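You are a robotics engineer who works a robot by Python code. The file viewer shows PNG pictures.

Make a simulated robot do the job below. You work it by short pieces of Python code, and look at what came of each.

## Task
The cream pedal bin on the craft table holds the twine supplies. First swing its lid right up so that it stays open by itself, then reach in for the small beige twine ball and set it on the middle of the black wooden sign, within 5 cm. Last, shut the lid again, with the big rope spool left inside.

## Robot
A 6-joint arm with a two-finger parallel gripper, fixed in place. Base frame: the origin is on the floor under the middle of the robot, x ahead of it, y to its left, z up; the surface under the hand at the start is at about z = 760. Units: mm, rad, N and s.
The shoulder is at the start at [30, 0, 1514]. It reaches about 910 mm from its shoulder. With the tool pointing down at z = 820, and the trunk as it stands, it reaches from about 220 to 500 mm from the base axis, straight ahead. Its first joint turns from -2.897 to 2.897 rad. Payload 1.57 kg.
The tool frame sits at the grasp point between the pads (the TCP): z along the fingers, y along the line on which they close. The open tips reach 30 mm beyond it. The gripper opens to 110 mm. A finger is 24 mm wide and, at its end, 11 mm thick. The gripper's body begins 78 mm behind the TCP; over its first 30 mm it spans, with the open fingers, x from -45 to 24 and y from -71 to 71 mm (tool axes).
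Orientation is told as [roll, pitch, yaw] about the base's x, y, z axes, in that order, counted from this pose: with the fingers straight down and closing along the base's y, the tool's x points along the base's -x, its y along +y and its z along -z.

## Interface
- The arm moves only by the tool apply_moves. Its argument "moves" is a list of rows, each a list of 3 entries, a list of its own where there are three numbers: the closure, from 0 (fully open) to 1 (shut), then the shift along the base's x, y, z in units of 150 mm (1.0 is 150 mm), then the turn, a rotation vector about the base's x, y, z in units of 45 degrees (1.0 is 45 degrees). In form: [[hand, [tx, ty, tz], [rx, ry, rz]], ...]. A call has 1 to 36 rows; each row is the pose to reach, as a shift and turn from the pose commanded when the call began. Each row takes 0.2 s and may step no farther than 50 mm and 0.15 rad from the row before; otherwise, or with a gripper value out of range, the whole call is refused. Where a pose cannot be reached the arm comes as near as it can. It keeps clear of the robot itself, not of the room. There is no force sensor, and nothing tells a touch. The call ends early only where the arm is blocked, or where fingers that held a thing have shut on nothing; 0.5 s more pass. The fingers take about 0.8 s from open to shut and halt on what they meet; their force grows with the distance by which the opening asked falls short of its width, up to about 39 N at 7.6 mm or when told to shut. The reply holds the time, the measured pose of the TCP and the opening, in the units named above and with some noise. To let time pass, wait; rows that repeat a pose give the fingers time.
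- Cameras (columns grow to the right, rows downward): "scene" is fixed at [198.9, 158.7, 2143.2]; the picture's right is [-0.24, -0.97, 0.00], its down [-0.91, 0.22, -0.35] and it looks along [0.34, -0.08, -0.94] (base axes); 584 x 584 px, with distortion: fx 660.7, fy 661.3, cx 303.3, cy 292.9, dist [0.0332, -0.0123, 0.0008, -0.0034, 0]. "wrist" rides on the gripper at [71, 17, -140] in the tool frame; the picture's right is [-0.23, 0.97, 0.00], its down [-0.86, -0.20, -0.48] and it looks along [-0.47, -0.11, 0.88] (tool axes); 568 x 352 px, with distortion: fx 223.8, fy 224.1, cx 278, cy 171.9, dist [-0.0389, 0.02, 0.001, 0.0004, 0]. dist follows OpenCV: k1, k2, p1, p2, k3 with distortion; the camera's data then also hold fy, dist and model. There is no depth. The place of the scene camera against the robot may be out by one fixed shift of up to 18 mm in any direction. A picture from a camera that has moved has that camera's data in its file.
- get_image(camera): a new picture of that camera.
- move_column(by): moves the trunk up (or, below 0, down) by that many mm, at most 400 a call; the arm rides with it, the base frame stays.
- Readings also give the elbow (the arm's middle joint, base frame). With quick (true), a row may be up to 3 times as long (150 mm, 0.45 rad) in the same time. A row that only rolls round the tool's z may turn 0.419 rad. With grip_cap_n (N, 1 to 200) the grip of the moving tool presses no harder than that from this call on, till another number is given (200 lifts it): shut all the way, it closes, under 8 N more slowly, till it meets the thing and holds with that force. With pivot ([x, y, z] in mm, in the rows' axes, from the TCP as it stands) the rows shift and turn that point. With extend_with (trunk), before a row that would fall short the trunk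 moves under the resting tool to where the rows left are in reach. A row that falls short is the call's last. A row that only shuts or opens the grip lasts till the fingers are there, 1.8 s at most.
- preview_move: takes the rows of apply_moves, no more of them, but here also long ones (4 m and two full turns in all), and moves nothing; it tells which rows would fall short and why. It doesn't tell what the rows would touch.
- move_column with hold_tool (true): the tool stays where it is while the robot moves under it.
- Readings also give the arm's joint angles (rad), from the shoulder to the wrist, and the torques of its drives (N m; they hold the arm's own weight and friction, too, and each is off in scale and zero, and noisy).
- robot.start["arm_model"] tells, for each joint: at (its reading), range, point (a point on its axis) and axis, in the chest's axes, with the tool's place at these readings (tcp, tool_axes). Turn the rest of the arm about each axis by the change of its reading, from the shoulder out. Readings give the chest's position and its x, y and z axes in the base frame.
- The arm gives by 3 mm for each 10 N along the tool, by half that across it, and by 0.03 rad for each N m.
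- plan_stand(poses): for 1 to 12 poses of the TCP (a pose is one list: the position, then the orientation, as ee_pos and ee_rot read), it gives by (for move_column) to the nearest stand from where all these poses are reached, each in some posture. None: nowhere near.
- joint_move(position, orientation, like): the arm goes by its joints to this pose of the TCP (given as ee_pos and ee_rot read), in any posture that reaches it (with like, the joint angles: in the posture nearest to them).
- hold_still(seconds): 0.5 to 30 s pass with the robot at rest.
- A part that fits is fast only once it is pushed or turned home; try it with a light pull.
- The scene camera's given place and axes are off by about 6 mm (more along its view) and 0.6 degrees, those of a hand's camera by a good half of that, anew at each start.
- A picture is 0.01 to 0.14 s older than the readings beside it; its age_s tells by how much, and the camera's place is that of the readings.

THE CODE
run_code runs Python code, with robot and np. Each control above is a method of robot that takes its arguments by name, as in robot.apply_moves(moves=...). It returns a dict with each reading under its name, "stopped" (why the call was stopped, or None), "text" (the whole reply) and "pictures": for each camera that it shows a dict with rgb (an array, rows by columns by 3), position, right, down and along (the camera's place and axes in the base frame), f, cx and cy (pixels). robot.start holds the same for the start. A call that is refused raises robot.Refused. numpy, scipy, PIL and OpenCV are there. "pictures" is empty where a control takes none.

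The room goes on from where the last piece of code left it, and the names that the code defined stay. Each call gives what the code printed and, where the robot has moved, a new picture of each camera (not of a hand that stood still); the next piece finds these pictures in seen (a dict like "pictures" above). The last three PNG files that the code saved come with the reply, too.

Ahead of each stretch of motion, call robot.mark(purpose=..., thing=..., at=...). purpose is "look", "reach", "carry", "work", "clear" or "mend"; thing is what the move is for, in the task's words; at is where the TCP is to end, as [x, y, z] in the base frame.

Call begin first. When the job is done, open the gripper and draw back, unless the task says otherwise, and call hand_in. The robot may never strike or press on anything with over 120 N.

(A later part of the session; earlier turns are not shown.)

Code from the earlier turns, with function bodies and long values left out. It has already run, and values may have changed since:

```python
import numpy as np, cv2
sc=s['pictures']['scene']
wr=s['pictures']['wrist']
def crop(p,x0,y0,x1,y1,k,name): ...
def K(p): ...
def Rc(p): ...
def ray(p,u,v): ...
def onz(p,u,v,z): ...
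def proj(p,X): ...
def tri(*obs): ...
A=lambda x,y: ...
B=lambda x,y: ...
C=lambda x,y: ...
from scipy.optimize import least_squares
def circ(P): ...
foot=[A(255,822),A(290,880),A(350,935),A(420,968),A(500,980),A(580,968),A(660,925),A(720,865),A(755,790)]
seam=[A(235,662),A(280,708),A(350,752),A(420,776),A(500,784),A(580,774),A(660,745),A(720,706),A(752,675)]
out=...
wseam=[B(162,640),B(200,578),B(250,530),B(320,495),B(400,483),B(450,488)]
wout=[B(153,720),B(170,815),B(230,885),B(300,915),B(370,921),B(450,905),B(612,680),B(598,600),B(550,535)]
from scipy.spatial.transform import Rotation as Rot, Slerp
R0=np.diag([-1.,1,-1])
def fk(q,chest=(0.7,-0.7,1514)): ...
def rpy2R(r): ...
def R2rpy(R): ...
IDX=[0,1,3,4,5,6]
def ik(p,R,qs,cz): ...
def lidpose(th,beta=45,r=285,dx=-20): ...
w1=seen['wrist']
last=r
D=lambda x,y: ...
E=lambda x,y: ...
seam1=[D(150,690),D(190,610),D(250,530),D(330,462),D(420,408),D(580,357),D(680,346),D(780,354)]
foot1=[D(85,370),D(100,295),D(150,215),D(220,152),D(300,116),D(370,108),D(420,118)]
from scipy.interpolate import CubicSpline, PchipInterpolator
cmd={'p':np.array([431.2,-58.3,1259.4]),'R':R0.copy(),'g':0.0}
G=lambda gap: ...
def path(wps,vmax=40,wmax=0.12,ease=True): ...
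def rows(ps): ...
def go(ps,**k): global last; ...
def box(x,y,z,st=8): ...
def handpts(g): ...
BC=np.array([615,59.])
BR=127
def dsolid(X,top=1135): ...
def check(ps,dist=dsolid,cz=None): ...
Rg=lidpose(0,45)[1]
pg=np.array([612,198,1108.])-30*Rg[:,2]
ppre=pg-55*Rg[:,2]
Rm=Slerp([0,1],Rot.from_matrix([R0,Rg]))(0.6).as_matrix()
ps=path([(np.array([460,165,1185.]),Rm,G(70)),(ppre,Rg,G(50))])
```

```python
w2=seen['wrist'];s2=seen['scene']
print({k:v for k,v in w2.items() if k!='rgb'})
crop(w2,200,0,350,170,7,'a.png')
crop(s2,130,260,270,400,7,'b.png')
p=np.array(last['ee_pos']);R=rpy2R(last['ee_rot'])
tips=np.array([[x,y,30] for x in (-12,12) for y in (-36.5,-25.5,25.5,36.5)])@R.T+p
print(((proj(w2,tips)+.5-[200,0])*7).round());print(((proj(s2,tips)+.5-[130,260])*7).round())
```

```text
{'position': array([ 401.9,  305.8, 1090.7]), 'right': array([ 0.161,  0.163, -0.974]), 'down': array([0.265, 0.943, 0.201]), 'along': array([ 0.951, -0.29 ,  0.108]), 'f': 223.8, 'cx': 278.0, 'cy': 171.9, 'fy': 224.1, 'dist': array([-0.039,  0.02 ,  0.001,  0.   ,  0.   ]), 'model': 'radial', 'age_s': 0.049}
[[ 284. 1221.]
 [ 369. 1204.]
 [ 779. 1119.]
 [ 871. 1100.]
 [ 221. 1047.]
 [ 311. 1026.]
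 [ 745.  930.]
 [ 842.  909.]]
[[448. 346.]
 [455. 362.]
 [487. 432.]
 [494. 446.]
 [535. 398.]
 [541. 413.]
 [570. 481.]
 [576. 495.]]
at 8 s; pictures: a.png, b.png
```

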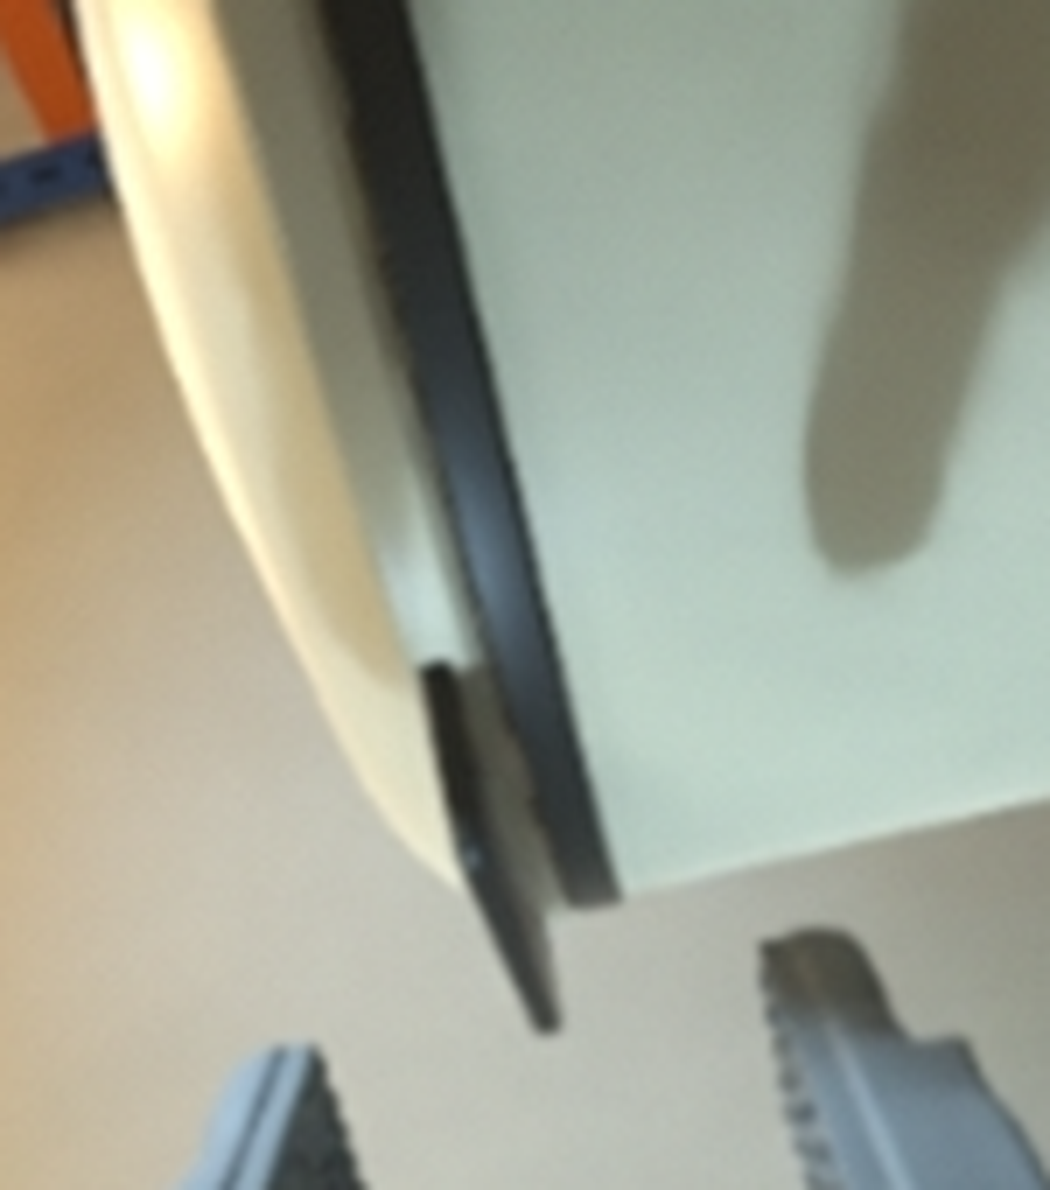

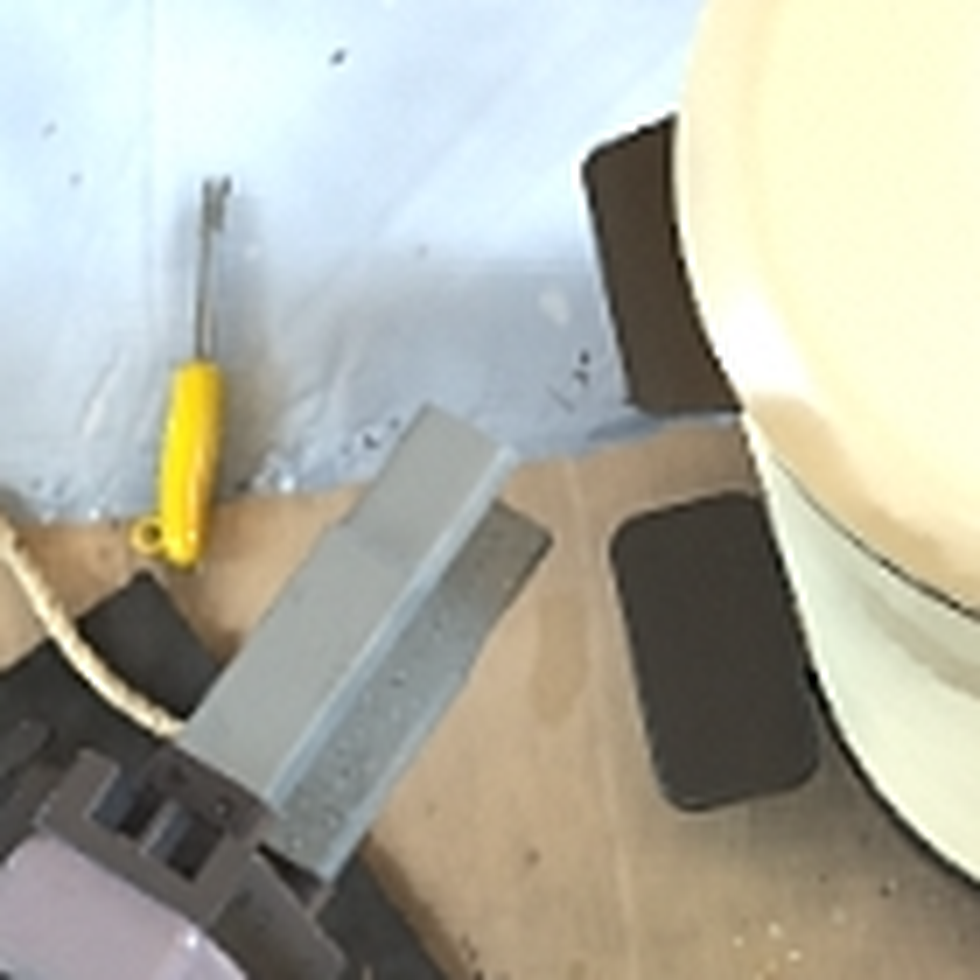

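```python
F=lambda x,y:(w2,200+x/7-.5-1.0,y/7-.5-1.5)
S2=lambda x,y:(s2,130+x/7-.5+2.6,260+y/7-.5-8.0)
cs=lambda a:(a[0],a[1]+2.6,a[2]-8.0)
print('tab near',tri(F(472,865),S2(630,412)),tri(F(472,865),D(1180,592)))
print('tab far',tri(F(547,1035),S2(580,160)))
print('tab root',tri(F(437,660),S2(742,412)),tri(F(437,660),D(1085,590)))
for z in (1098,1103,1110):
    print(z,circ([onz(*cs(a),z) for a in seam]),circ([onz(*cs(a),z) for a in out]))
print('foot',circ([onz(*cs(a),760) for a in foot]))
def oncyl(p,u,v,R=126):
    o,d=ray(p,u,v);a=d[:2]@d[:2];b=(o[:2]-BC)@d[:2];c=(o[:2]-BC)@(o[:2]-BC)-R*R
    t=(-b-np.sqrt(max(b*b-a*c,0)))/a;return (o+t*d).round(1)
for uv in [(325,420),(415,400),(492,385),(622,897),(570,908),(420,665),(452,660)]: print(uv,oncyl(*F(*uv)))
o,d=ray(*F(630,893));n=np.array([-d[1],d[0]]);n/=np.linalg.norm(n);print('tangent dist',(o[:2]-BC)@n)
for z in (1090,1100,1110):print('hinge',[onz(*cs(a),z).round(1) for a in (A(842,465),A(785,298))],onz(*B(165,825),z),onz(*D(128,835),z),onz(*D(132,795),z))
crop(s2,345,230,405,310,14,'a.png');crop(w1,280,175,330,225,18,'b.png');crop(wr,275,125,315,175,18,'c.png')
```

```text
tab near (array([ 579.3,  203.2, 1114. ]), [np.float64(0.1), np.float64(0.1)]) (array([ 579.4,  202.6, 1113.6]), [np.float64(0.5), np.float64(0.5)])
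tab far (array([ 644.2,  201.4, 1114.8]), [np.float64(1.1), np.float64(1.1)])
tab root (array([ 572.9,  177.1, 1113.3]), [np.float64(0.8), np.float64(0.8)]) (array([ 572.2,  177.5, 1113.7]), [np.float64(0.9), np.float64(0.9)])
1098 (array([615.4,  57.4, 125.5]), np.float64(0.3)) (array([621.1,  56.3, 127.3]), np.float64(1.0))
1103 (array([613.4,  57.9, 124.9]), np.float64(0.3)) (array([619. ,  56.7, 126.7]), np.float64(1.0))
1110 (array([610.6,  58.6, 124.1]), np.float64(0.3)) (array([616.2,  57.4, 125.8]), np.float64(1.0))
foot (array([620.5,  56. , 128.1]), np.float64(0.8))
(325, 420) [ 543.5  162.7 1117.6]
(415, 400) [ 543.8  163.  1107. ]
(492, 385) [ 544.3  163.3 1098. ]
(622, 897) [ 633.7  183.6 1097.5]
(570, 908) [ 633.3  183.7 1106.2]
(420, 665) [ 571.6  177.3 1115.3]
(452, 660) [ 572.   177.4 1111.2]
tangent dist 118.53998903431527
hinge [array([ 587.5,  -71. , 1090. ]), array([ 660.7,  -68.9, 1090. ])] [ 659.721  -68.151 1090.   ] [ 613.049  -69.152 1090.   ] [ 598.937  -65.272 1090.   ]
hinge [array([ 583.8,  -68.8, 1100. ]), array([ 656.3,  -66.7, 1100. ])] [ 654.647  -67.723 1100.   ] [ 604.864  -68.302 1100.   ] [ 591.207  -64.547 1100.   ]
hinge [array([ 580.2,  -66.7, 1110. ]), array([ 651.9,  -64.6, 1110. ])] [ 649.572  -67.294 1110.   ] [ 596.678  -67.452 1110.   ] [ 583.477  -63.822 1110.   ]
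at 8 s; pictures: a.png, b.png, c.png
```

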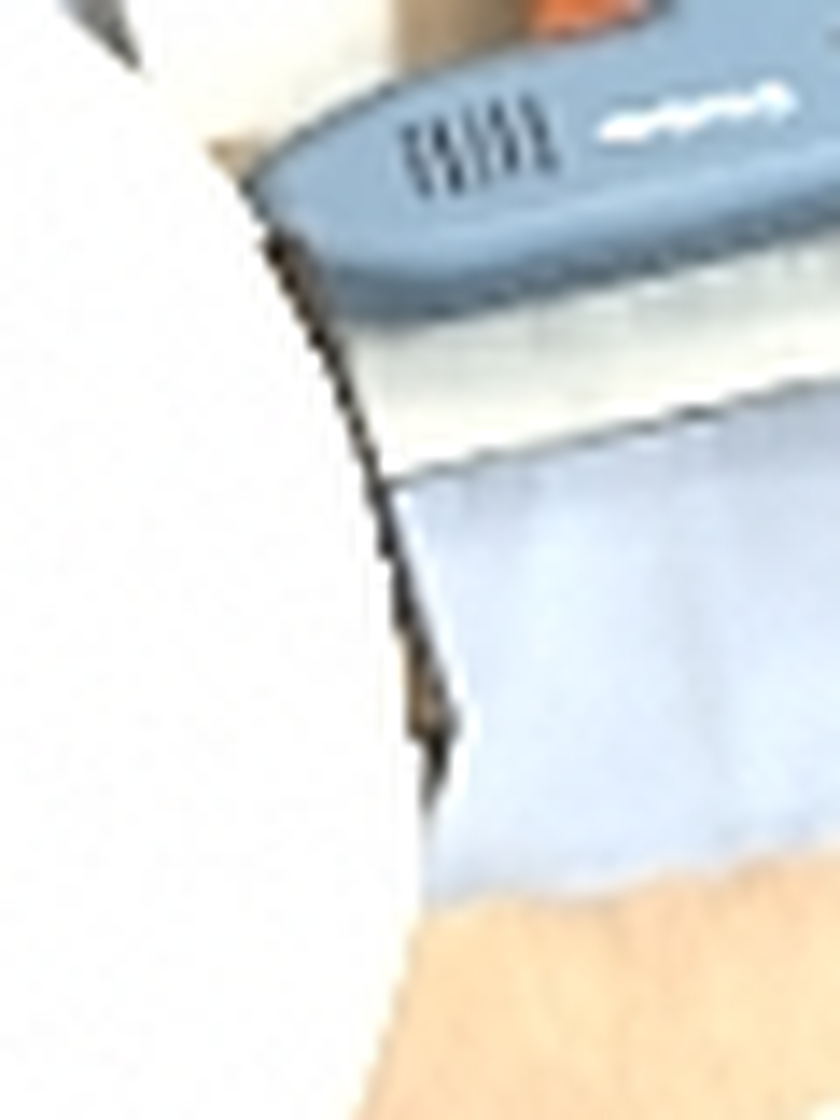

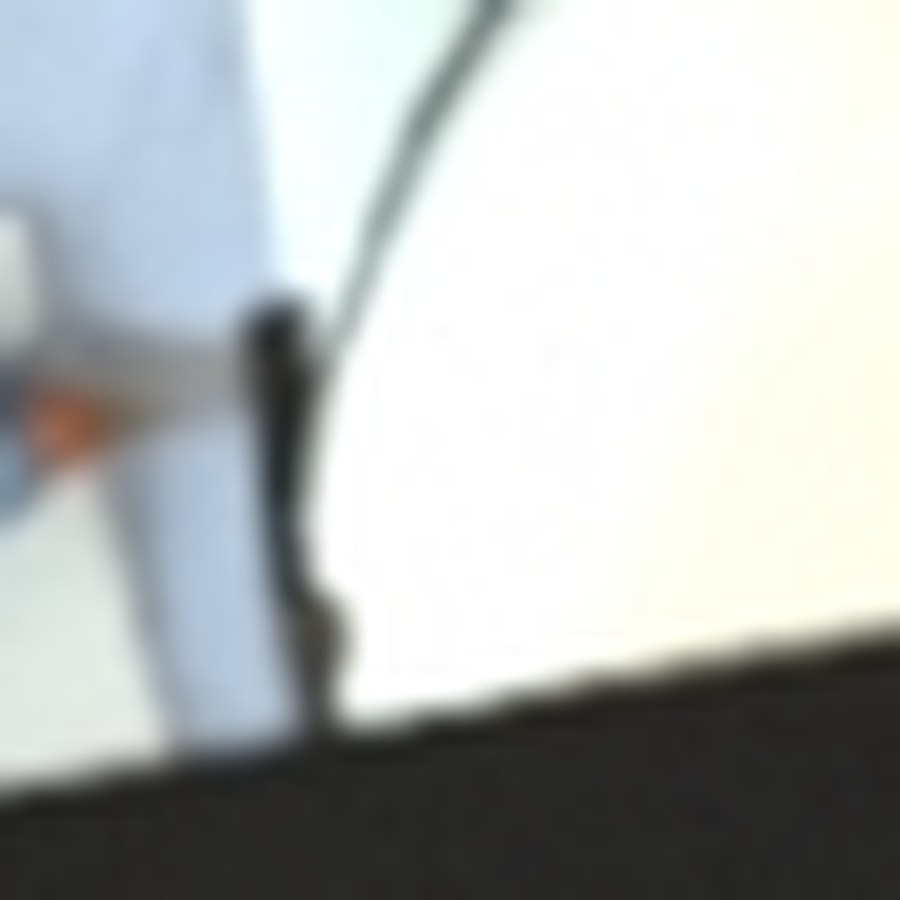

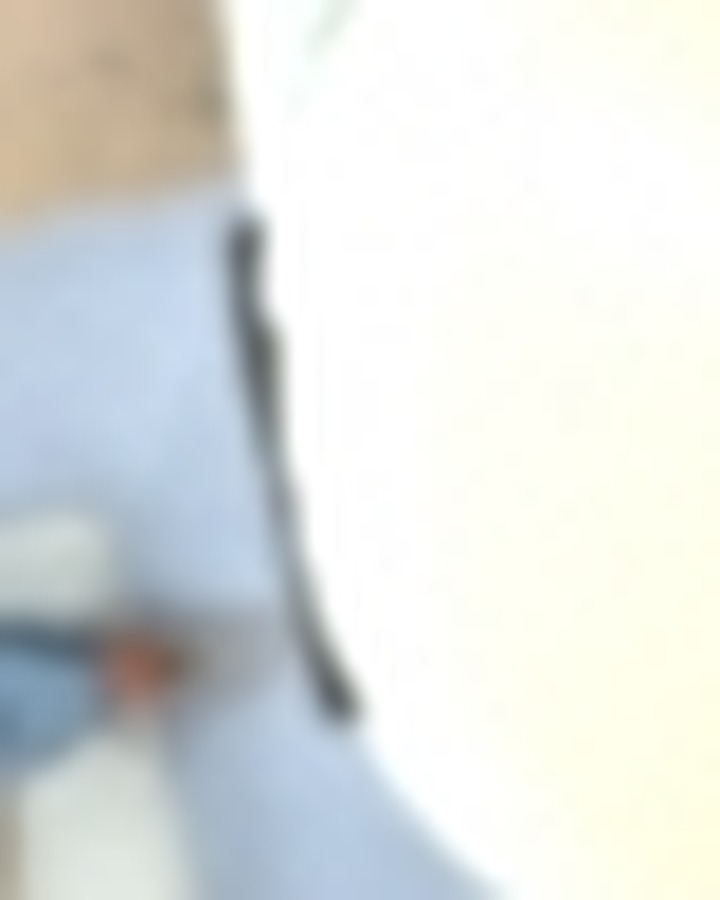

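```python
def corr(p,x,kind):
    v=x[:6] if kind=='w' else x[6:12]
    R=Rc(p);q=dict(p);q['position']=np.array(p['position'])+R.T@v[:3]
    R2=Rot.from_rotvec(v[3:]).as_matrix()@R;q['right'],q['down'],q['along']=R2;return q
kind=lambda p:'w' if p['f']<300 else 's'
Fr=lambda x,y:(w2,200+x/7-.5,y/7-.5);S2r=lambda x,y:(s2,130+x/7-.5,260+y/7-.5)
tipw=lambda x,y:np.array([x,y,30])@rpy2R([-1.568,-0.001,0.786]).T+[551.7,258.7,1107.7]
known=[(tipw(12,-25.5),Fr(315,1041),1.2),(tipw(12,25.5),Fr(757,940),1.2),(tipw(-12,-34),S2r(428,402),1),(tipw(12,-32),S2r(518,452),1),(tipw(12,25.5),S2r(553,538),1)]
pts={'c1':[C(457,895),B(513,260),E(235,312)],'c2':[C(266,1044),B(815,25)],'c3':[C(116,813),B(952,390),E(982,535)],'c4':[C(303,683),B(675,570),E(462,826)],
'ring':[C(493,898),B(458,255),E(141,302)],'spot':[C(746,711),B(90,523),D(18,297)],'st':[C(405,396),B(488,934)],
'r1':[C(325,735),B(660,498),E(455,712)],'r2':[C(176,857),B(890,323),E(886,424)],
'tn':[Fr(472,865),S2r(632,410),D(1180,594),B(642,606)],'tf':[Fr(547,1035),S2r(581,160)],'tr':[Fr(437,660),S2r(742,412),D(1085,590)]}
names=list(pts)
x0=np.r_[np.zeros(12),615,58,124,1098,127,760,np.concatenate([tri(*pts[n])[0] for n in names])]
def res(x):
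    cc={id(p):corr(p,x,kind(p)) for p in (sc,wr,w1,w2,s2)};c=lambda a:(cc[id(a[0])],a[1],a[2])
    r=[x[:3]/2.5,x[3:6]/.005,x[6:9]/11,x[9:12]/.008,[(x[17]-760)/4]]
    for X,a,sg in known:r.append((proj(cc[id(a[0])],X)[0]-a[1:])/sg)
    for i,n in enumerate(names):
        X=x[18+3*i:21+3*i]
        for a in pts[n]:r.append((proj(cc[id(a[0])],X)[0]-a[1:])/.7)
        if n in('ring','spot'):r.append([X[2]-x[17]])
    ctr=x[12:14]
    r.append([(np.linalg.norm(onz(*c(a),x[15]+3)[:2]-ctr)-x[14])/1.5 for a in seam[::2]+wseam[::2]+seam1])
    r.append([(np.linalg.norm(onz(*c(a),x[17]+2)[:2]-ctr)-x[16])/2.5 for a in foot+foot1])
    o,d=ray(*c(Fr(630,893)));n=np.array([-d[1],d[0]]);n/=np.linalg.norm(n);r.append([((o[:2]-ctr)@n-x[14]+.7)/.7])
    o,d=ray(*c(Fr(492,385)));t=170/np.linalg.norm(d[:2])*1.185;r.append([((o+t*d)[2]-x[15])/1])
    return np.concatenate([np.ravel(a) for a in r])
so=least_squares(res,x0,x_scale=np.r_[[1]*3,[.002]*3,[1]*3,[.002]*3,np.ones(len(x0)-12)]);XC=so.x
print(XC[:18],np.sqrt((so.fun**2).mean()))
for i,n in enumerate(names):print(n,XC[18+3*i:21+3*i])
cal=lambda p:corr(p,XC,kind(p));c_=lambda a:(cal(a[0]),a[1],a[2])
print('lid outline',circ([onz(*c_(a),1115) for a in out]),circ([onz(*c_(a),1115) for a in wout]))
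print('hinge',[onz(*c_(a),1108).round(1) for a in (A(842,465),A(790,298),B(165,825),D(128,835))])
```

```text
[  -0.805   -1.642   -0.136    0.003   -0.001   -0.001    0.884   -4.023    0.823   -0.008   -0.003    0.002  611.906   57.355  123.753 1097.653
  122.547  762.125] 0.45156094724611684
c1 [428.425 254.505 767.709]
c2 [332.859 462.303 767.486]
c3 [592.815 577.709 775.686]
c4 [688.231 371.651 768.914]
ring [417.12  218.816 762.004]
spot [545.513 -86.852 762.104]
st [1007.494  199.878  772.476]
r1 [623.294 356.652 776.983]
r2 [532.96  523.392 777.482]
tn [ 579.6    202.512 1113.349]
tf [ 643.55   201.592 1114.142]
tr [ 572.075  177.55  1113.124]
lid outline (array([613.2,  57.8, 125.1]), np.float64(1.0)) (array([614.4,  59.5, 125.4]), np.float64(1.3))
hinge [array([ 580.2,  -67.2, 1108. ]), array([ 651.5,  -66.8, 1108. ]), array([ 650.6,  -67.7, 1108. ]), array([ 597.4,  -68. , 1108. ])]
at 8 s; pictures: none, as the robot has not moved
```

```python
BC=np.array([612.5,57.7]);BR=125
pg=np.array([604,194,1113.5])-30*Rg[:,2]
robot.mark(purpose='reach',thing='lid of the cream pedal bin',at=pg.round().tolist())
ps=path([(pg-28*Rg[:,2]-[0,0,1],Rg,G(24)),(pg,Rg,G(13))],vmax=20)
check(ps);go(ps);
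```

```text
[ 555.  251. 1109.] [-0.88  1.15  1.33 -2.16  1.99  0.26] 0 {'fing': 45, 'body': 140, 'cam': 172, 'wrist': 206}
[ 561.  238. 1112.] [-0.85  1.13  1.37 -2.16  1.97  0.28] 0 {'fing': 30, 'body': 126, 'cam': 159, 'wrist': 192}
[ 571.  226. 1113.] [-0.82  1.12  1.38 -2.17  1.94  0.3 ] 0 {'fing': 16, 'body': 110, 'cam': 143, 'wrist': 176}
[ 579.  219. 1113.] [-0.8   1.12  1.38 -2.18  1.93  0.31] 0 {'fing': 7, 'body': 100, 'cam': 132, 'wrist': 166}
[ 583.  215. 1114.] [-0.79  1.12  1.38 -2.18  1.92  0.31] 0 {'fing': 3, 'body': 95, 'cam': 127, 'wrist': 161}
time: 9.1
ee_pos: [583.3, 213.7, 1113.1]
ee_rot: [-1.57, -0.002, 0.79]
finger_gap: 13.8
joint angles: [-0.792, 1.119, 0.0, 1.389, -2.183, 1.913, 0.321]
joint torques: [-0.66, -21.41, 0.34, -4.84, -0.69, 0.27, -0.09]
elbow: [258.2, 229.2, 1344.9]
joints allow a turn about the tool's z of: [2.618, -3.316]
trunk travel left (down, up): [-223.0, 367.0]
chest position: [1.0, -0.3, 1230.9]
chest axes: [[1.0, 0.0, -0.0001], [0.0, 1.0, 0.0001], [0.0001, -0.0001, 1.0]]
cmd [ 582.8  215.2 1113.5] [-1.571 -0.     0.785] stopped None
at 9 s; pictures: scene, wrist
```

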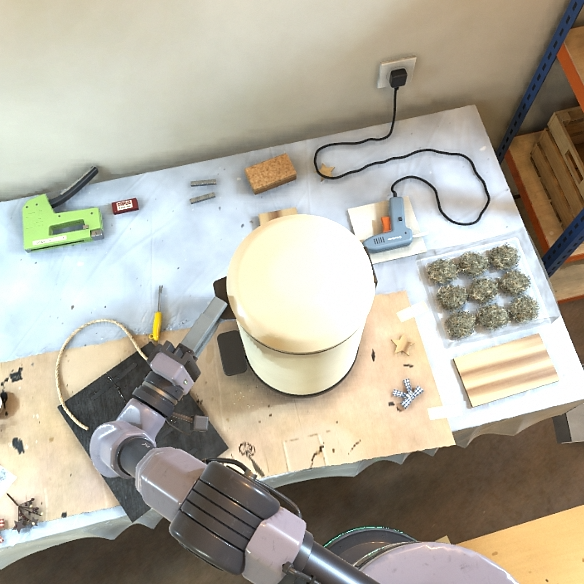

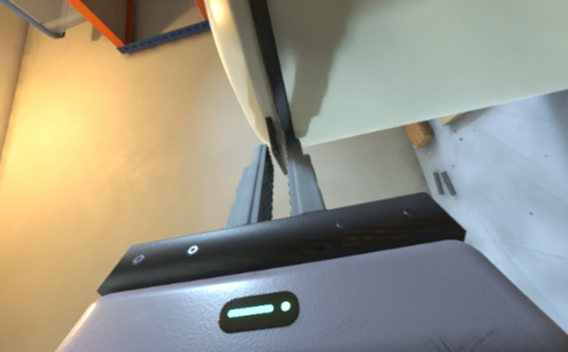

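```python
w3=seen['wrist'];s3=seen['scene']
crop(w3,230,90,340,200,9,'a.png');crop(s3,190,265,260,335,13,'b.png')
H=np.array([614,-63,1108.]);HA=np.array([1,0.012,0]);HA/=np.linalg.norm(HA)
def arcpose(th,dr=0,dt=0):
    Rx=Rot.from_rotvec(HA*np.radians(th)).as_matrix()
    return H+Rx@(pg+[0,dr,dt]-H),Rx@Rg
ps=path([(*arcpose(t),G(13)) for t in range(10,111,10)],vmax=30)
check(ps);print(robot.preview_move(moves=rows(ps))['text'])
```

```text
[ 583.  214. 1125.] [-0.79  1.08  1.4  -2.15  1.88  0.34] 0 {'fing': 2, 'body': 94, 'cam': 126, 'wrist': 159}
[ 583.  212. 1149.] [-0.79  0.99  1.45 -2.08  1.81  0.39] 0 {'fing': 2, 'body': 94, 'cam': 126, 'wrist': 159}
[ 583.  206. 1178.] [-0.78  0.88  1.5  -2.    1.72  0.43] 0 {'fing': 19, 'body': 95, 'cam': 127, 'wrist': 161}
[ 583.  197. 1207.] [-0.76  0.77  1.54 -1.92  1.63  0.47] 0 {'fing': 45, 'body': 99, 'cam': 129, 'wrist': 164}
[ 583.  185. 1234.] [-0.73  0.66  1.58 -1.83  1.54  0.5 ] 0 {'fing': 70, 'body': 106, 'cam': 137, 'wrist': 172}
[ 583.  170. 1260.] [-0.69  0.56  1.61 -1.75  1.44  0.52] 0 {'fing': 94, 'body': 119, 'cam': 148, 'wrist': 185}
[ 584.  153. 1284.] [-0.65  0.47  1.64 -1.65  1.34  0.53] 0 {'fing': 116, 'body': 137, 'cam': 162, 'wrist': 201}
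[ 584.  132. 1306.] [-0.59  0.38  1.66 -1.55  1.24  0.52] 0 {'fing': 137, 'body': 158, 'cam': 179, 'wrist': 218}
[ 584.  110. 1326.] [-0.52  0.29  1.67 -1.43  1.13  0.5 ] 0 {'fing': 156, 'body': 180, 'cam': 196, 'wrist': 237}
[ 584.   86. 1343.] [-0.44  0.22  1.68 -1.28  1.02  0.45] 0 {'fing': 173, 'body': 202, 'cam': 212, 'wrist': 257}
[ 585.   60. 1358.] [-0.35  0.17  1.68 -1.11  0.92  0.36] 0 {'fing': 188, 'body': 225, 'cam': 229, 'wrist': 275}
[ 585.   32. 1370.] [-0.24  0.12  1.67 -0.89  0.83  0.24] 0 {'fing': 200, 'body': 245, 'cam': 244, 'wrist': 292}
[ 585.    4. 1378.] [-0.12  0.1   1.66 -0.64  0.77  0.05] 0 {'fing': 210, 'body': 262, 'cam': 257, 'wrist': 307}
[ 586.  -25. 1384.] [-0.    0.09  1.64 -0.37  0.74 -0.17] 0 {'fing': 216, 'body': 276, 'cam': 268, 'wrist': 319}
[ 586.  -55. 1386.] [ 0.12  0.1   1.62 -0.1   0.76 -0.41] 0 {'fing': 220, 'body': 286, 'cam': 277, 'wrist': 329}
[ 586.  -85. 1386.] [ 0.24  0.13  1.58  0.12  0.83 -0.62] 0 {'fing': 221, 'body': 292, 'cam': 284, 'wrist': 336}
[ 587. -115. 1382.] [ 0.36  0.17  1.55  0.29  0.92 -0.8 ] 0 {'fing': 221, 'body': 295, 'cam': 290, 'wrist': 341}
[ 587. -139. 1376.] [ 0.45  0.22  1.51  0.4   1.01 -0.92] 0 {'fing': 221, 'body': 296, 'cam': 294, 'wrist': 344}
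[ 587. -156. 1371.] [ 0.5   0.26  1.48  0.45  1.07 -0.99] 0 {'fing': 221, 'body': 297, 'cam': 296, 'wrist': 346}
[ 587. -164. 1368.] [ 0.53  0.28  1.47  0.48  1.11 -1.02] 0 {'fing': 222, 'body': 298, 'cam': 298, 'wrist': 347}
every row is in reach
at 9 s; pictures: scene, wrist, a.png, b.png
```

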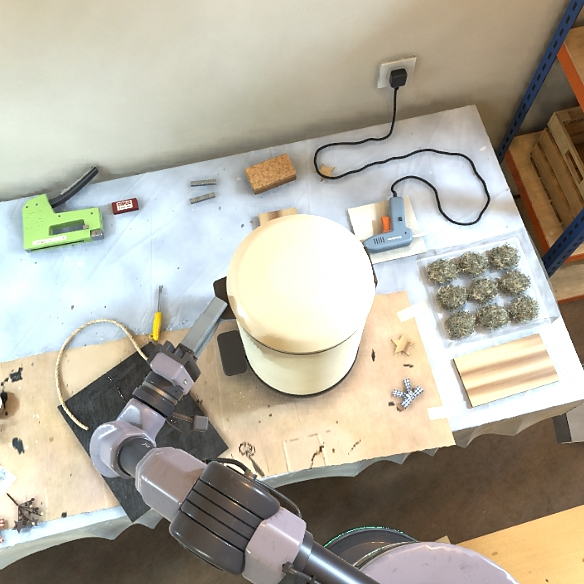

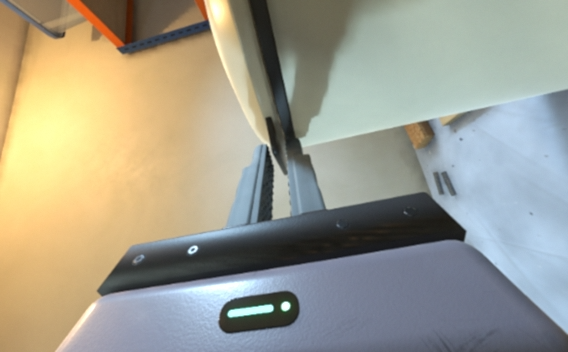

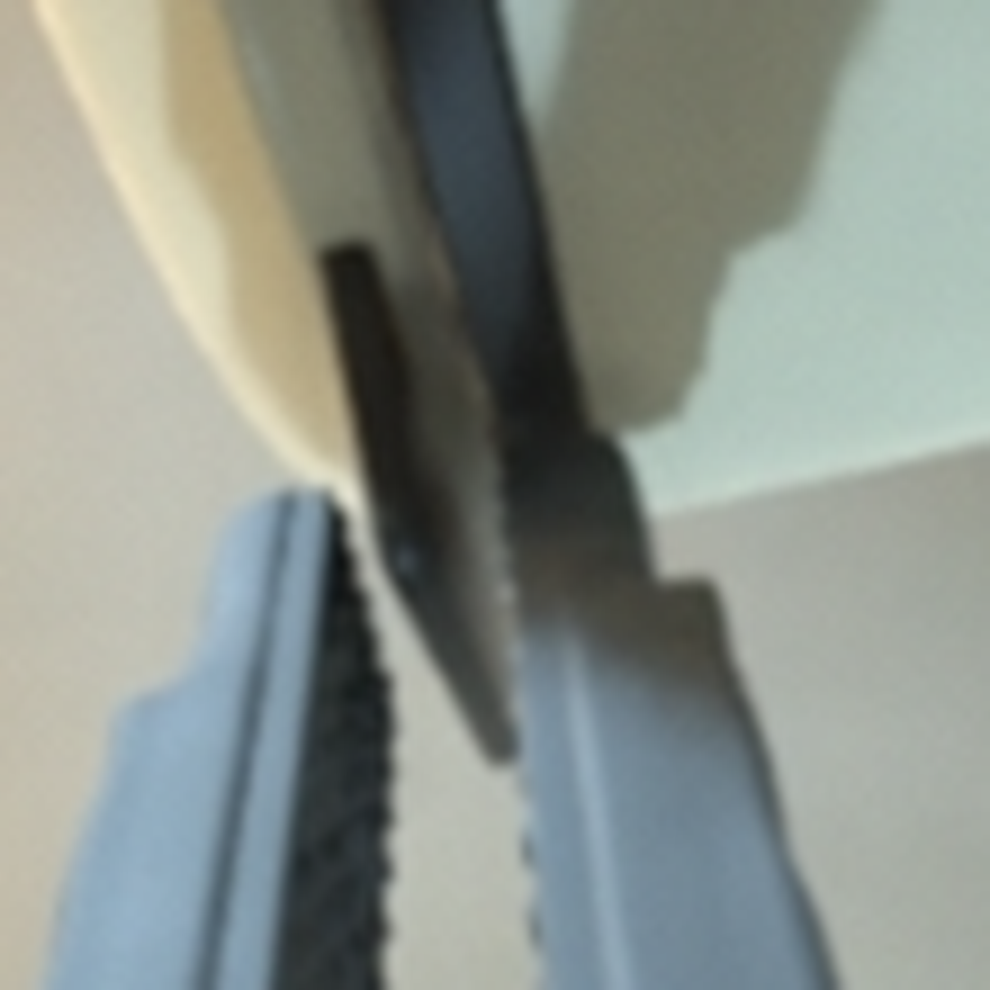

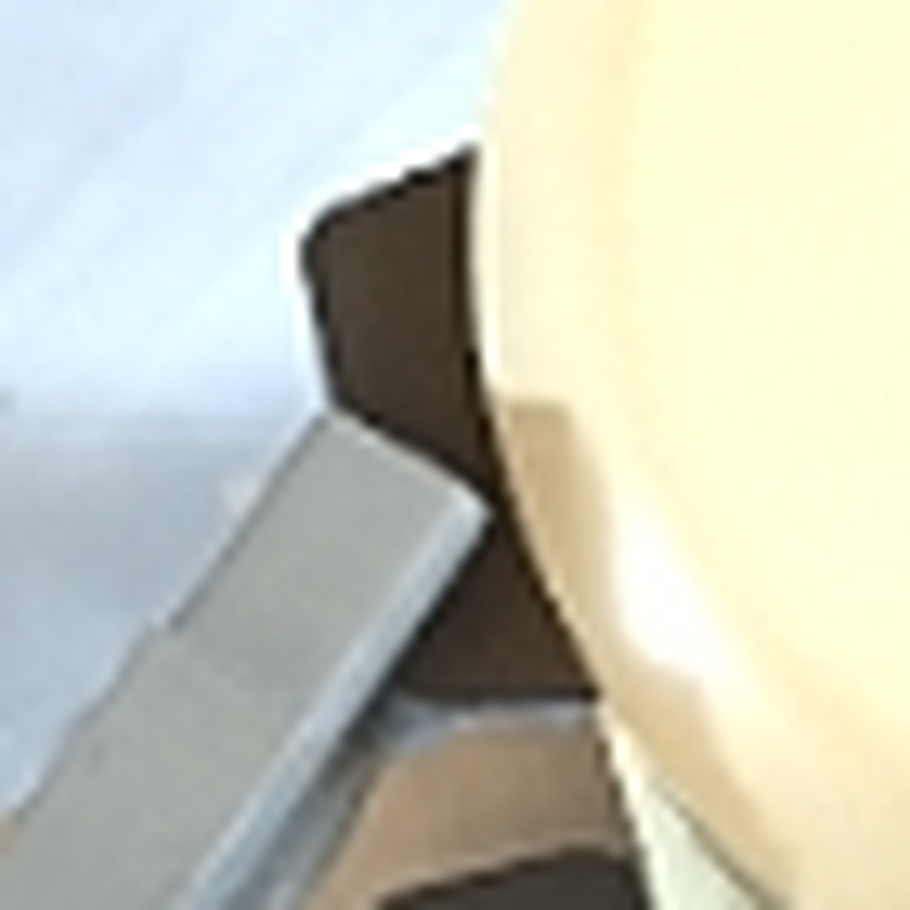

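```python
robot.mark(purpose='work',thing='lid of the cream pedal bin',at=arcpose(100)[0].round().tolist())
ps=path([(*arcpose(t,dr=1.0),G(13)) for t in (9,18,27,36,45)],vmax=26)
go(ps);
w4=robot.get_image(camera='wrist')['pictures']['wrist']
crop(w4,230,90,340,200,9,'a.png')
```

```text
time: 11.6
ee_pos: [583.3, 130.6, 1309.6]
ee_rot: [-0.945, -0.519, 0.614]
finger_gap: 13.9
joint angles: [-0.579, 0.365, 0.0, 1.656, -1.529, 1.223, 0.518]
joint torques: [0.23, -15.14, 0.3, -7.52, -0.88, -0.01, -0.14]
elbow: [161.6, 88.9, 1539.0]
joints allow a turn about the tool's z of: [2.443, -3.491]
trunk travel left (down, up): [-223.0, 367.0]
chest position: [0.8, -0.4, 1230.9]
chest axes: [[1.0, 0.0, 0.0001], [0.0, 1.0, 0.0001], [-0.0001, -0.0001, 1.0]]
cmd [ 583.8  130.4 1309.6] [-0.95  -0.517  0.616] stopped None
at 12 s; pictures: scene, wrist, a.png
```

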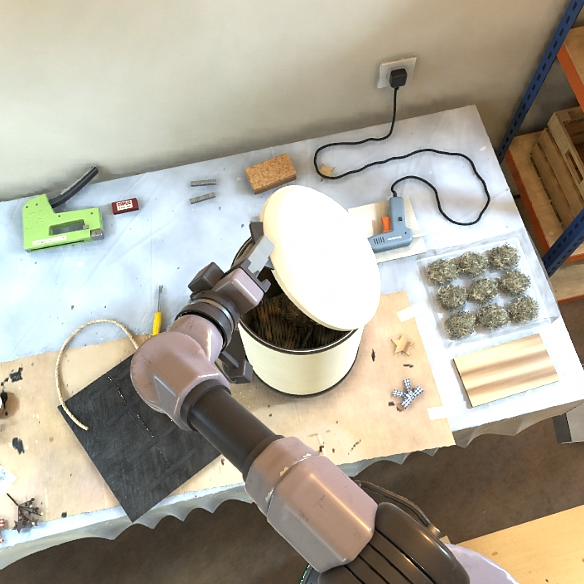

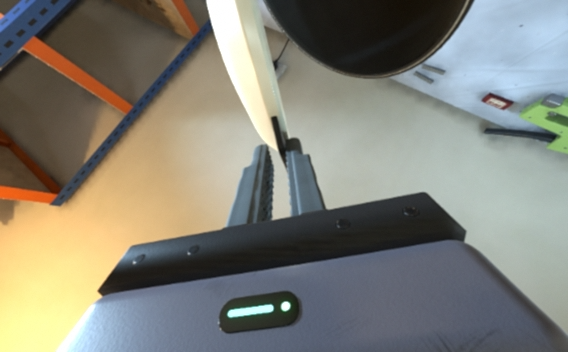

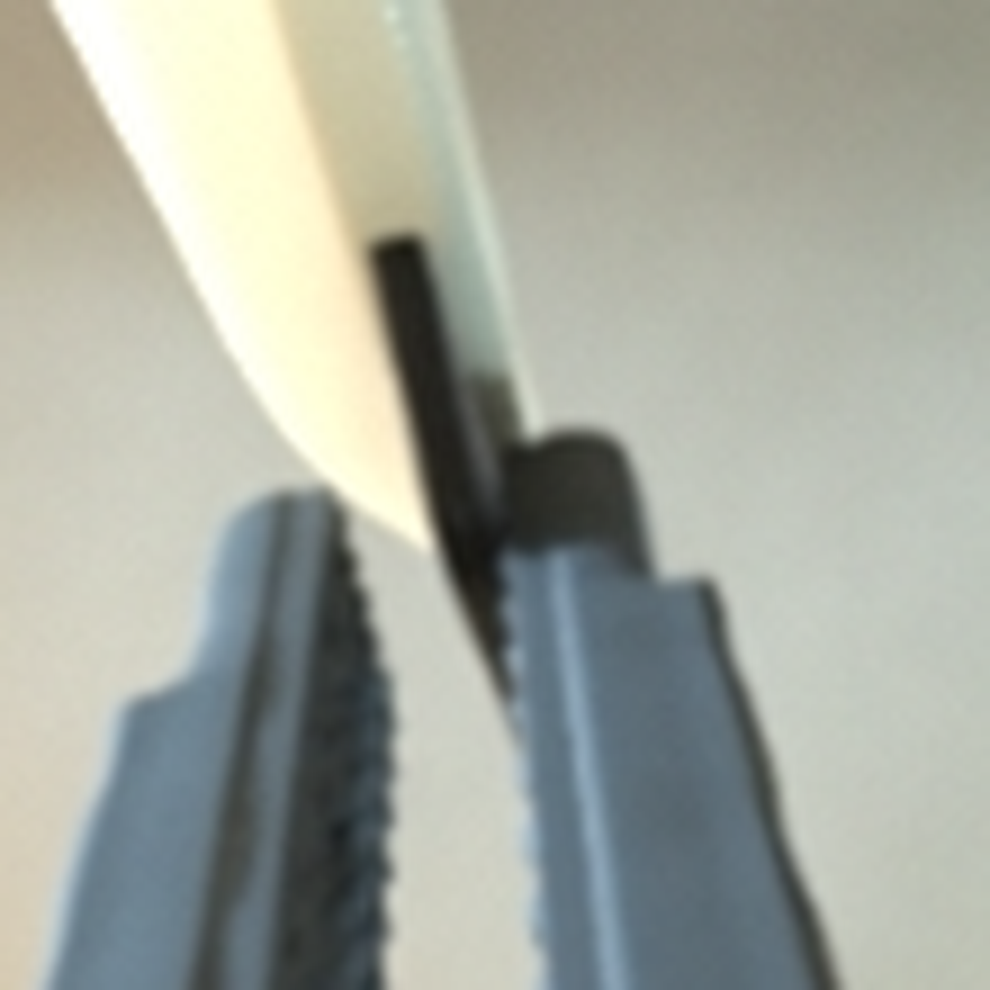

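```python
drf=lambda t:np.interp(t,[0,45,90,110],[0,1.0,4.5,5.5])
ps=path([(*arcpose(t,dr=drf(t)),G(13)) for t in (54,63,72,81,90)],vmax=26)
go(ps);
w5=robot.get_image(camera='wrist')['pictures']['wrist']
crop(w5,230,90,340,200,9,'a.png')
```

```text
time: 14.2
ee_pos: [586.5, -68.6, 1391.1]
ee_rot: [0.002, -0.778, 0.016]
finger_gap: 13.8
joint angles: [0.185, 0.11, 0.0, 1.585, 0.014, 0.805, -0.527]
joint torques: [-0.49, -11.86, 0.18, -8.03, 0.18, -0.66, -0.08]
elbow: [103.0, -13.9, 1569.2]
joints allow a turn about the tool's z of: [3.491, -2.443]
trunk travel left (down, up): [-223.0, 367.0]
chest position: [0.9, -0.1, 1230.9]
chest axes: [[1.0, 0.0, 0.0], [0.0, 1.0, -0.0001], [0.0, 0.0001, 1.0]]
cmd [ 586.2  -68.8 1391.1] [-0.    -0.773  0.012] stopped None
at 14 s; pictures: scene, wrist, a.png
```

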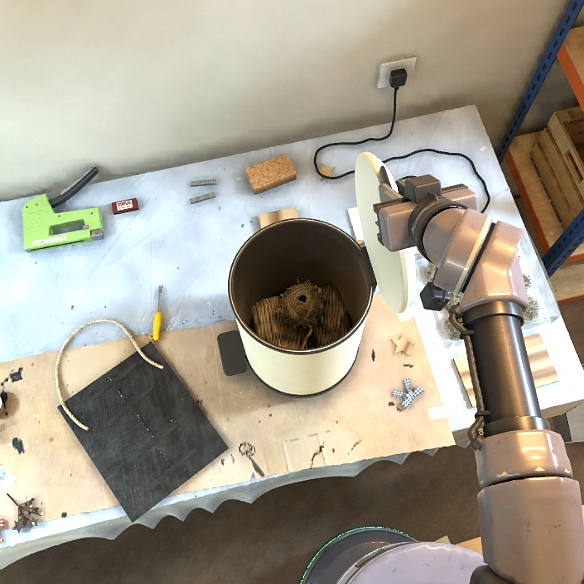

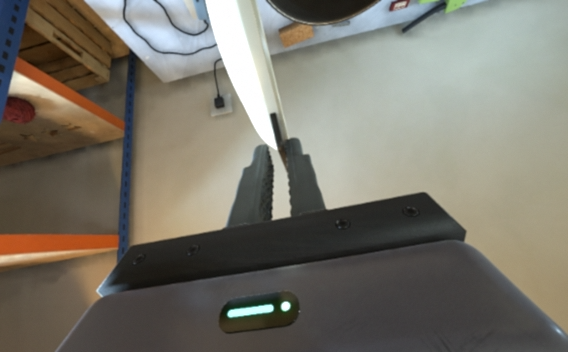

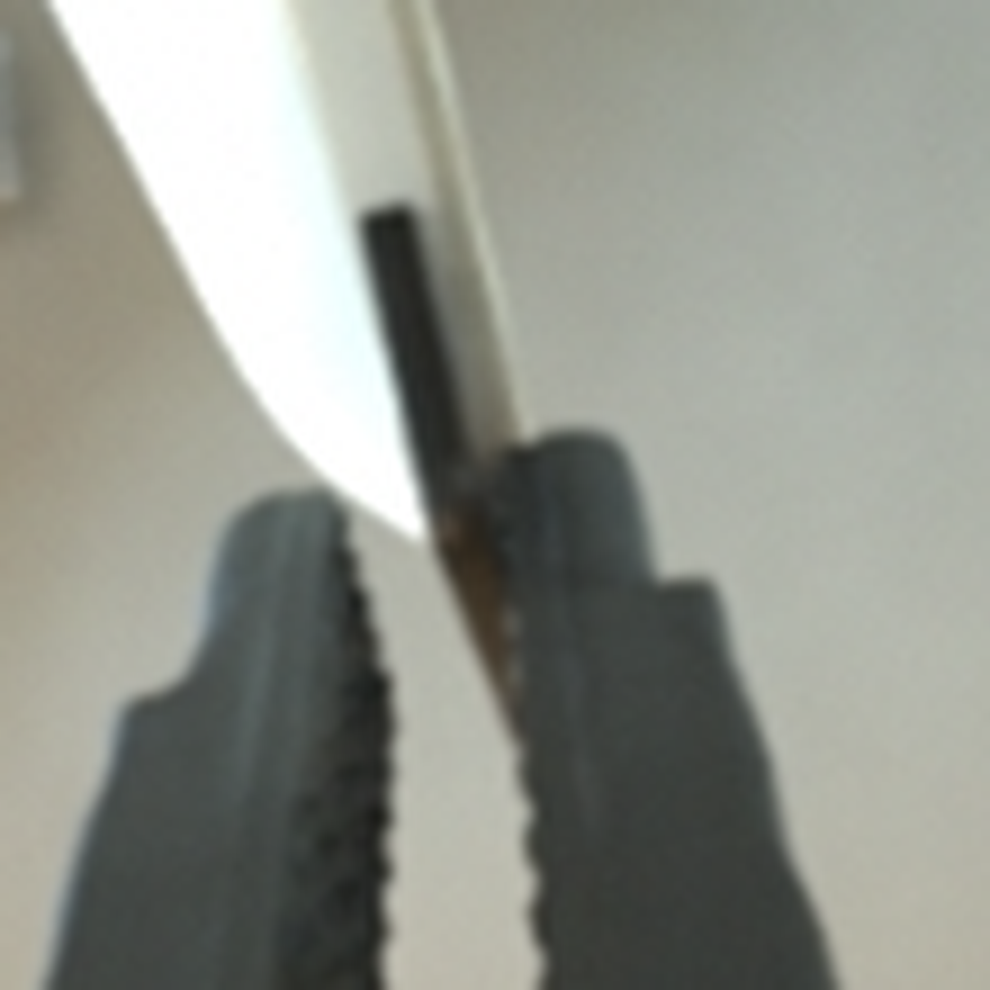

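```python
s5=seen['scene']
drf=lambda t:np.interp(t,[0,45,90,110],[0,1.0,3,3])
ps=path([(*arcpose(t,dr=drf(t)),G(13)) for t in (93,96)],vmax=12)
go(ps);
w6=robot.get_image(camera='wrist')['pictures']['wrist']
s6=robot.get_image(camera='scene')['pictures']['scene']
crop(w6,230,90,340,200,9,'a.png')
gam=lambda a,g=.55:(255*(a/255.)**g).astype(np.uint8)
crop(gam(s6['rgb']),215,205,395,405,5.5,'b.png')
```

```text
time: 15.3
ee_pos: [587.1, -96.6, 1388.3]
ee_rot: [0.14, -0.772, -0.086]
finger_gap: 14.1
joint angles: [0.293, 0.143, 0.0, 1.557, 0.194, 0.873, -0.702]
joint torques: [1.82, -11.05, 0.32, -8.0, 0.0, -0.95, -0.16]
elbow: [111.3, -26.3, 1567.3]
joints allow a turn about the tool's z of: [3.665, -2.269]
trunk travel left (down, up): [-223.0, 367.0]
chest position: [-0.2, 1.6, 1229.8]
chest axes: [[1.0, 0.0001, 0.0001], [-0.0001, 1.0, -0.0006], [-0.0001, 0.0006, 1.0]]
cmd [ 586.6  -98.2 1387.5] [ 0.146 -0.768 -0.09 ] stopped None
at 15 s; pictures: scene, wrist, a.png, b.png
```

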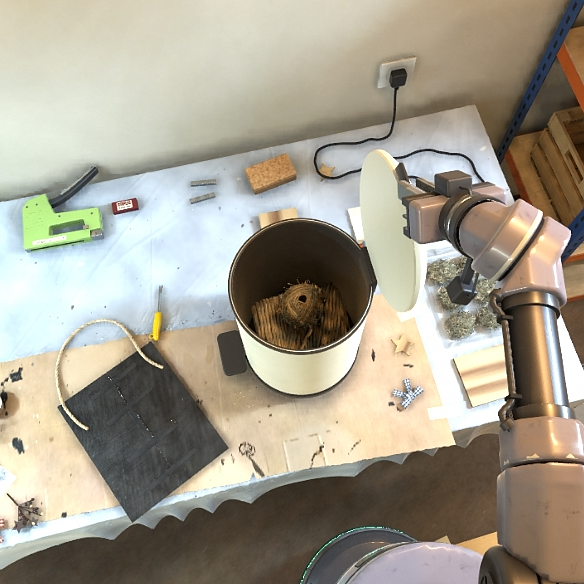

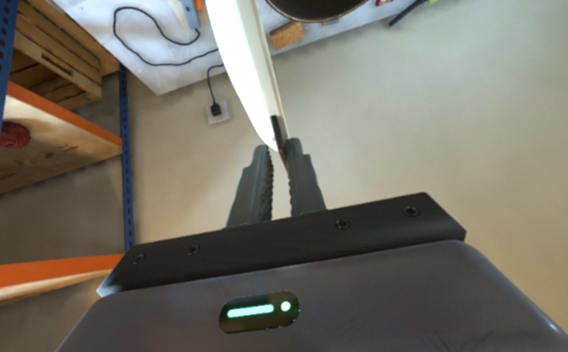

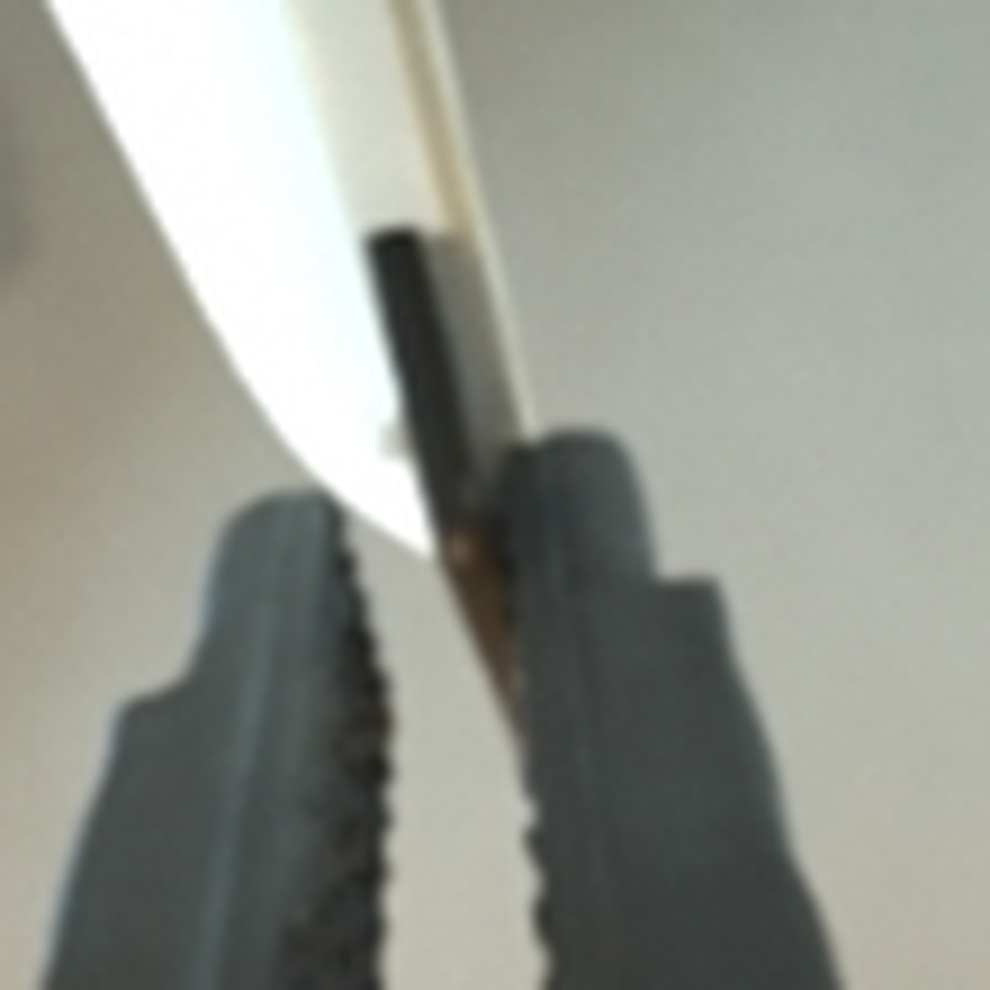

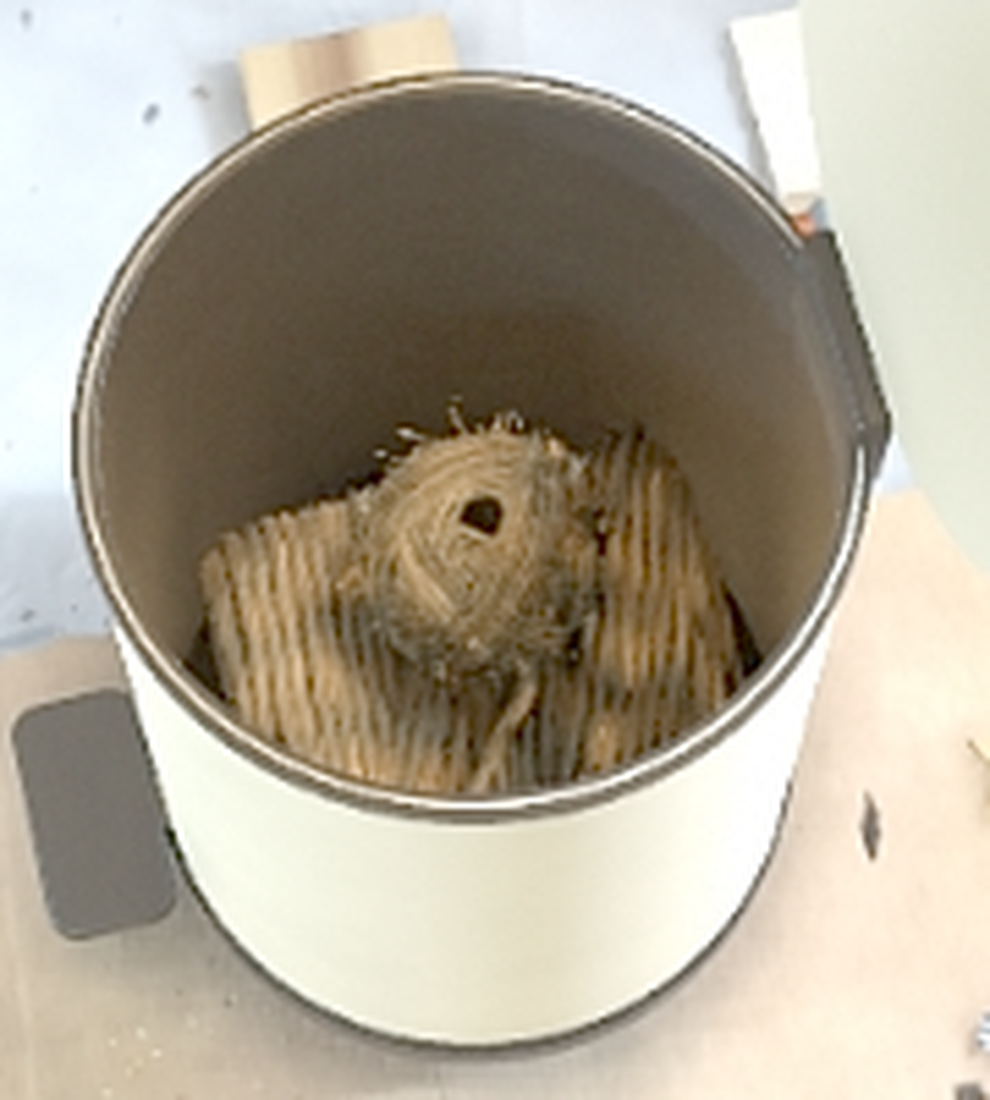

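```python
def shift(a,b,x0,y0,x1,y1):
    f=lambda p:cv2.cvtColor(p['rgb'],cv2.COLOR_RGB2GRAY).astype(np.float32)
    M=np.array([[1,0,x0],[0,1,y0]],np.float32)
    cc,M=cv2.findTransformECC(f(a)[y0:y1,x0:x1].copy(),f(b),M,cv2.MOTION_TRANSLATION,(3,100,1e-6),None,1)
    return (M[:,2]-[x0,y0]).round(2),round(cc,3)
for n,b in dict(rimL=(222,250,250,320),rimT=(250,212,340,240),pedal=(212,328,245,380),foot=(270,380,340,400),ball=(285,285,320,320),ref=(20,190,110,255),ref2=(240,150,300,195)).items():print(n,shift(s5,s6,*b))
print('vs start',shift(sc,s6,212,328,245,380),shift(sc,s6,270,380,340,400))
for i in range(4):
    r=robot.get_image(camera='scene');print({k:r[k] for k in r if k in('time','joint torques','ee_pos','chest position')},r['text'][:200])
```

```text
rimL (array([-0.,  0.]), 1.0)
rimT (array([0.02, 0.  ]), 1.0)
pedal (array([-0.  , -0.01]), 1.0)
foot (array([0.  , 0.01]), 0.999)
ball (array([0.04, 0.05]), 0.918)
ref (array([-0.,  0.]), 1.0)
ref2 (array([-0.01, -0.01]), 0.998)
vs start (array([-0.03,  0.16]), 0.992) (array([0.03, 0.03]), 0.998)
{} taken
{} taken
{} taken
{} taken
at 15 s; pictures: none, as the robot has not moved
```

```python
robot.mark(purpose='clear',thing='lid of the cream pedal bin',at=arcpose(95.5,dr=6)[0].round().tolist())
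go([(*arcpose(95.7,dr=4),G(35)),(*arcpose(95.5,dr=6),G(55))]);
import time;time.sleep(1.5)
w7=robot.get_image(camera='wrist')['pictures']['wrist']
s7=robot.get_image(camera='scene')['pictures']['scene']
crop(w7,230,90,340,200,9,'a.png')
print(shift(s6,s7,352,145,385,200),shift(s6,s7,380,285,425,320))
```

```text
time: 16.3
ee_pos: [586.2, -97.2, 1390.7]
ee_rot: [0.132, -0.77, -0.08]
finger_gap: 54.3
joint angles: [0.288, 0.141, 0.0, 1.546, 0.173, 0.881, -0.689]
joint torques: [-0.31, -12.12, 0.23, -7.87, 0.4, -0.57, -0.13]
elbow: [110.8, -25.5, 1566.3]
joints allow a turn about the tool's z of: [3.665, -2.269]
trunk travel left (down, up): [-223.0, 367.0]
chest position: [-0.0, -0.1, 1229.7]
chest axes: [[1.0, 0.0, 0.0001], [0.0, 1.0, 0.0001], [-0.0001, -0.0001, 1.0]]
cmd [ 586.6  -96.1 1390.7] [ 0.134 -0.769 -0.081] stopped None
(array([-0.52,  0.15]), 0.97) (array([-0.03, -0.02]), 0.997)
at 16 s; pictures: scene, wrist, a.png
```

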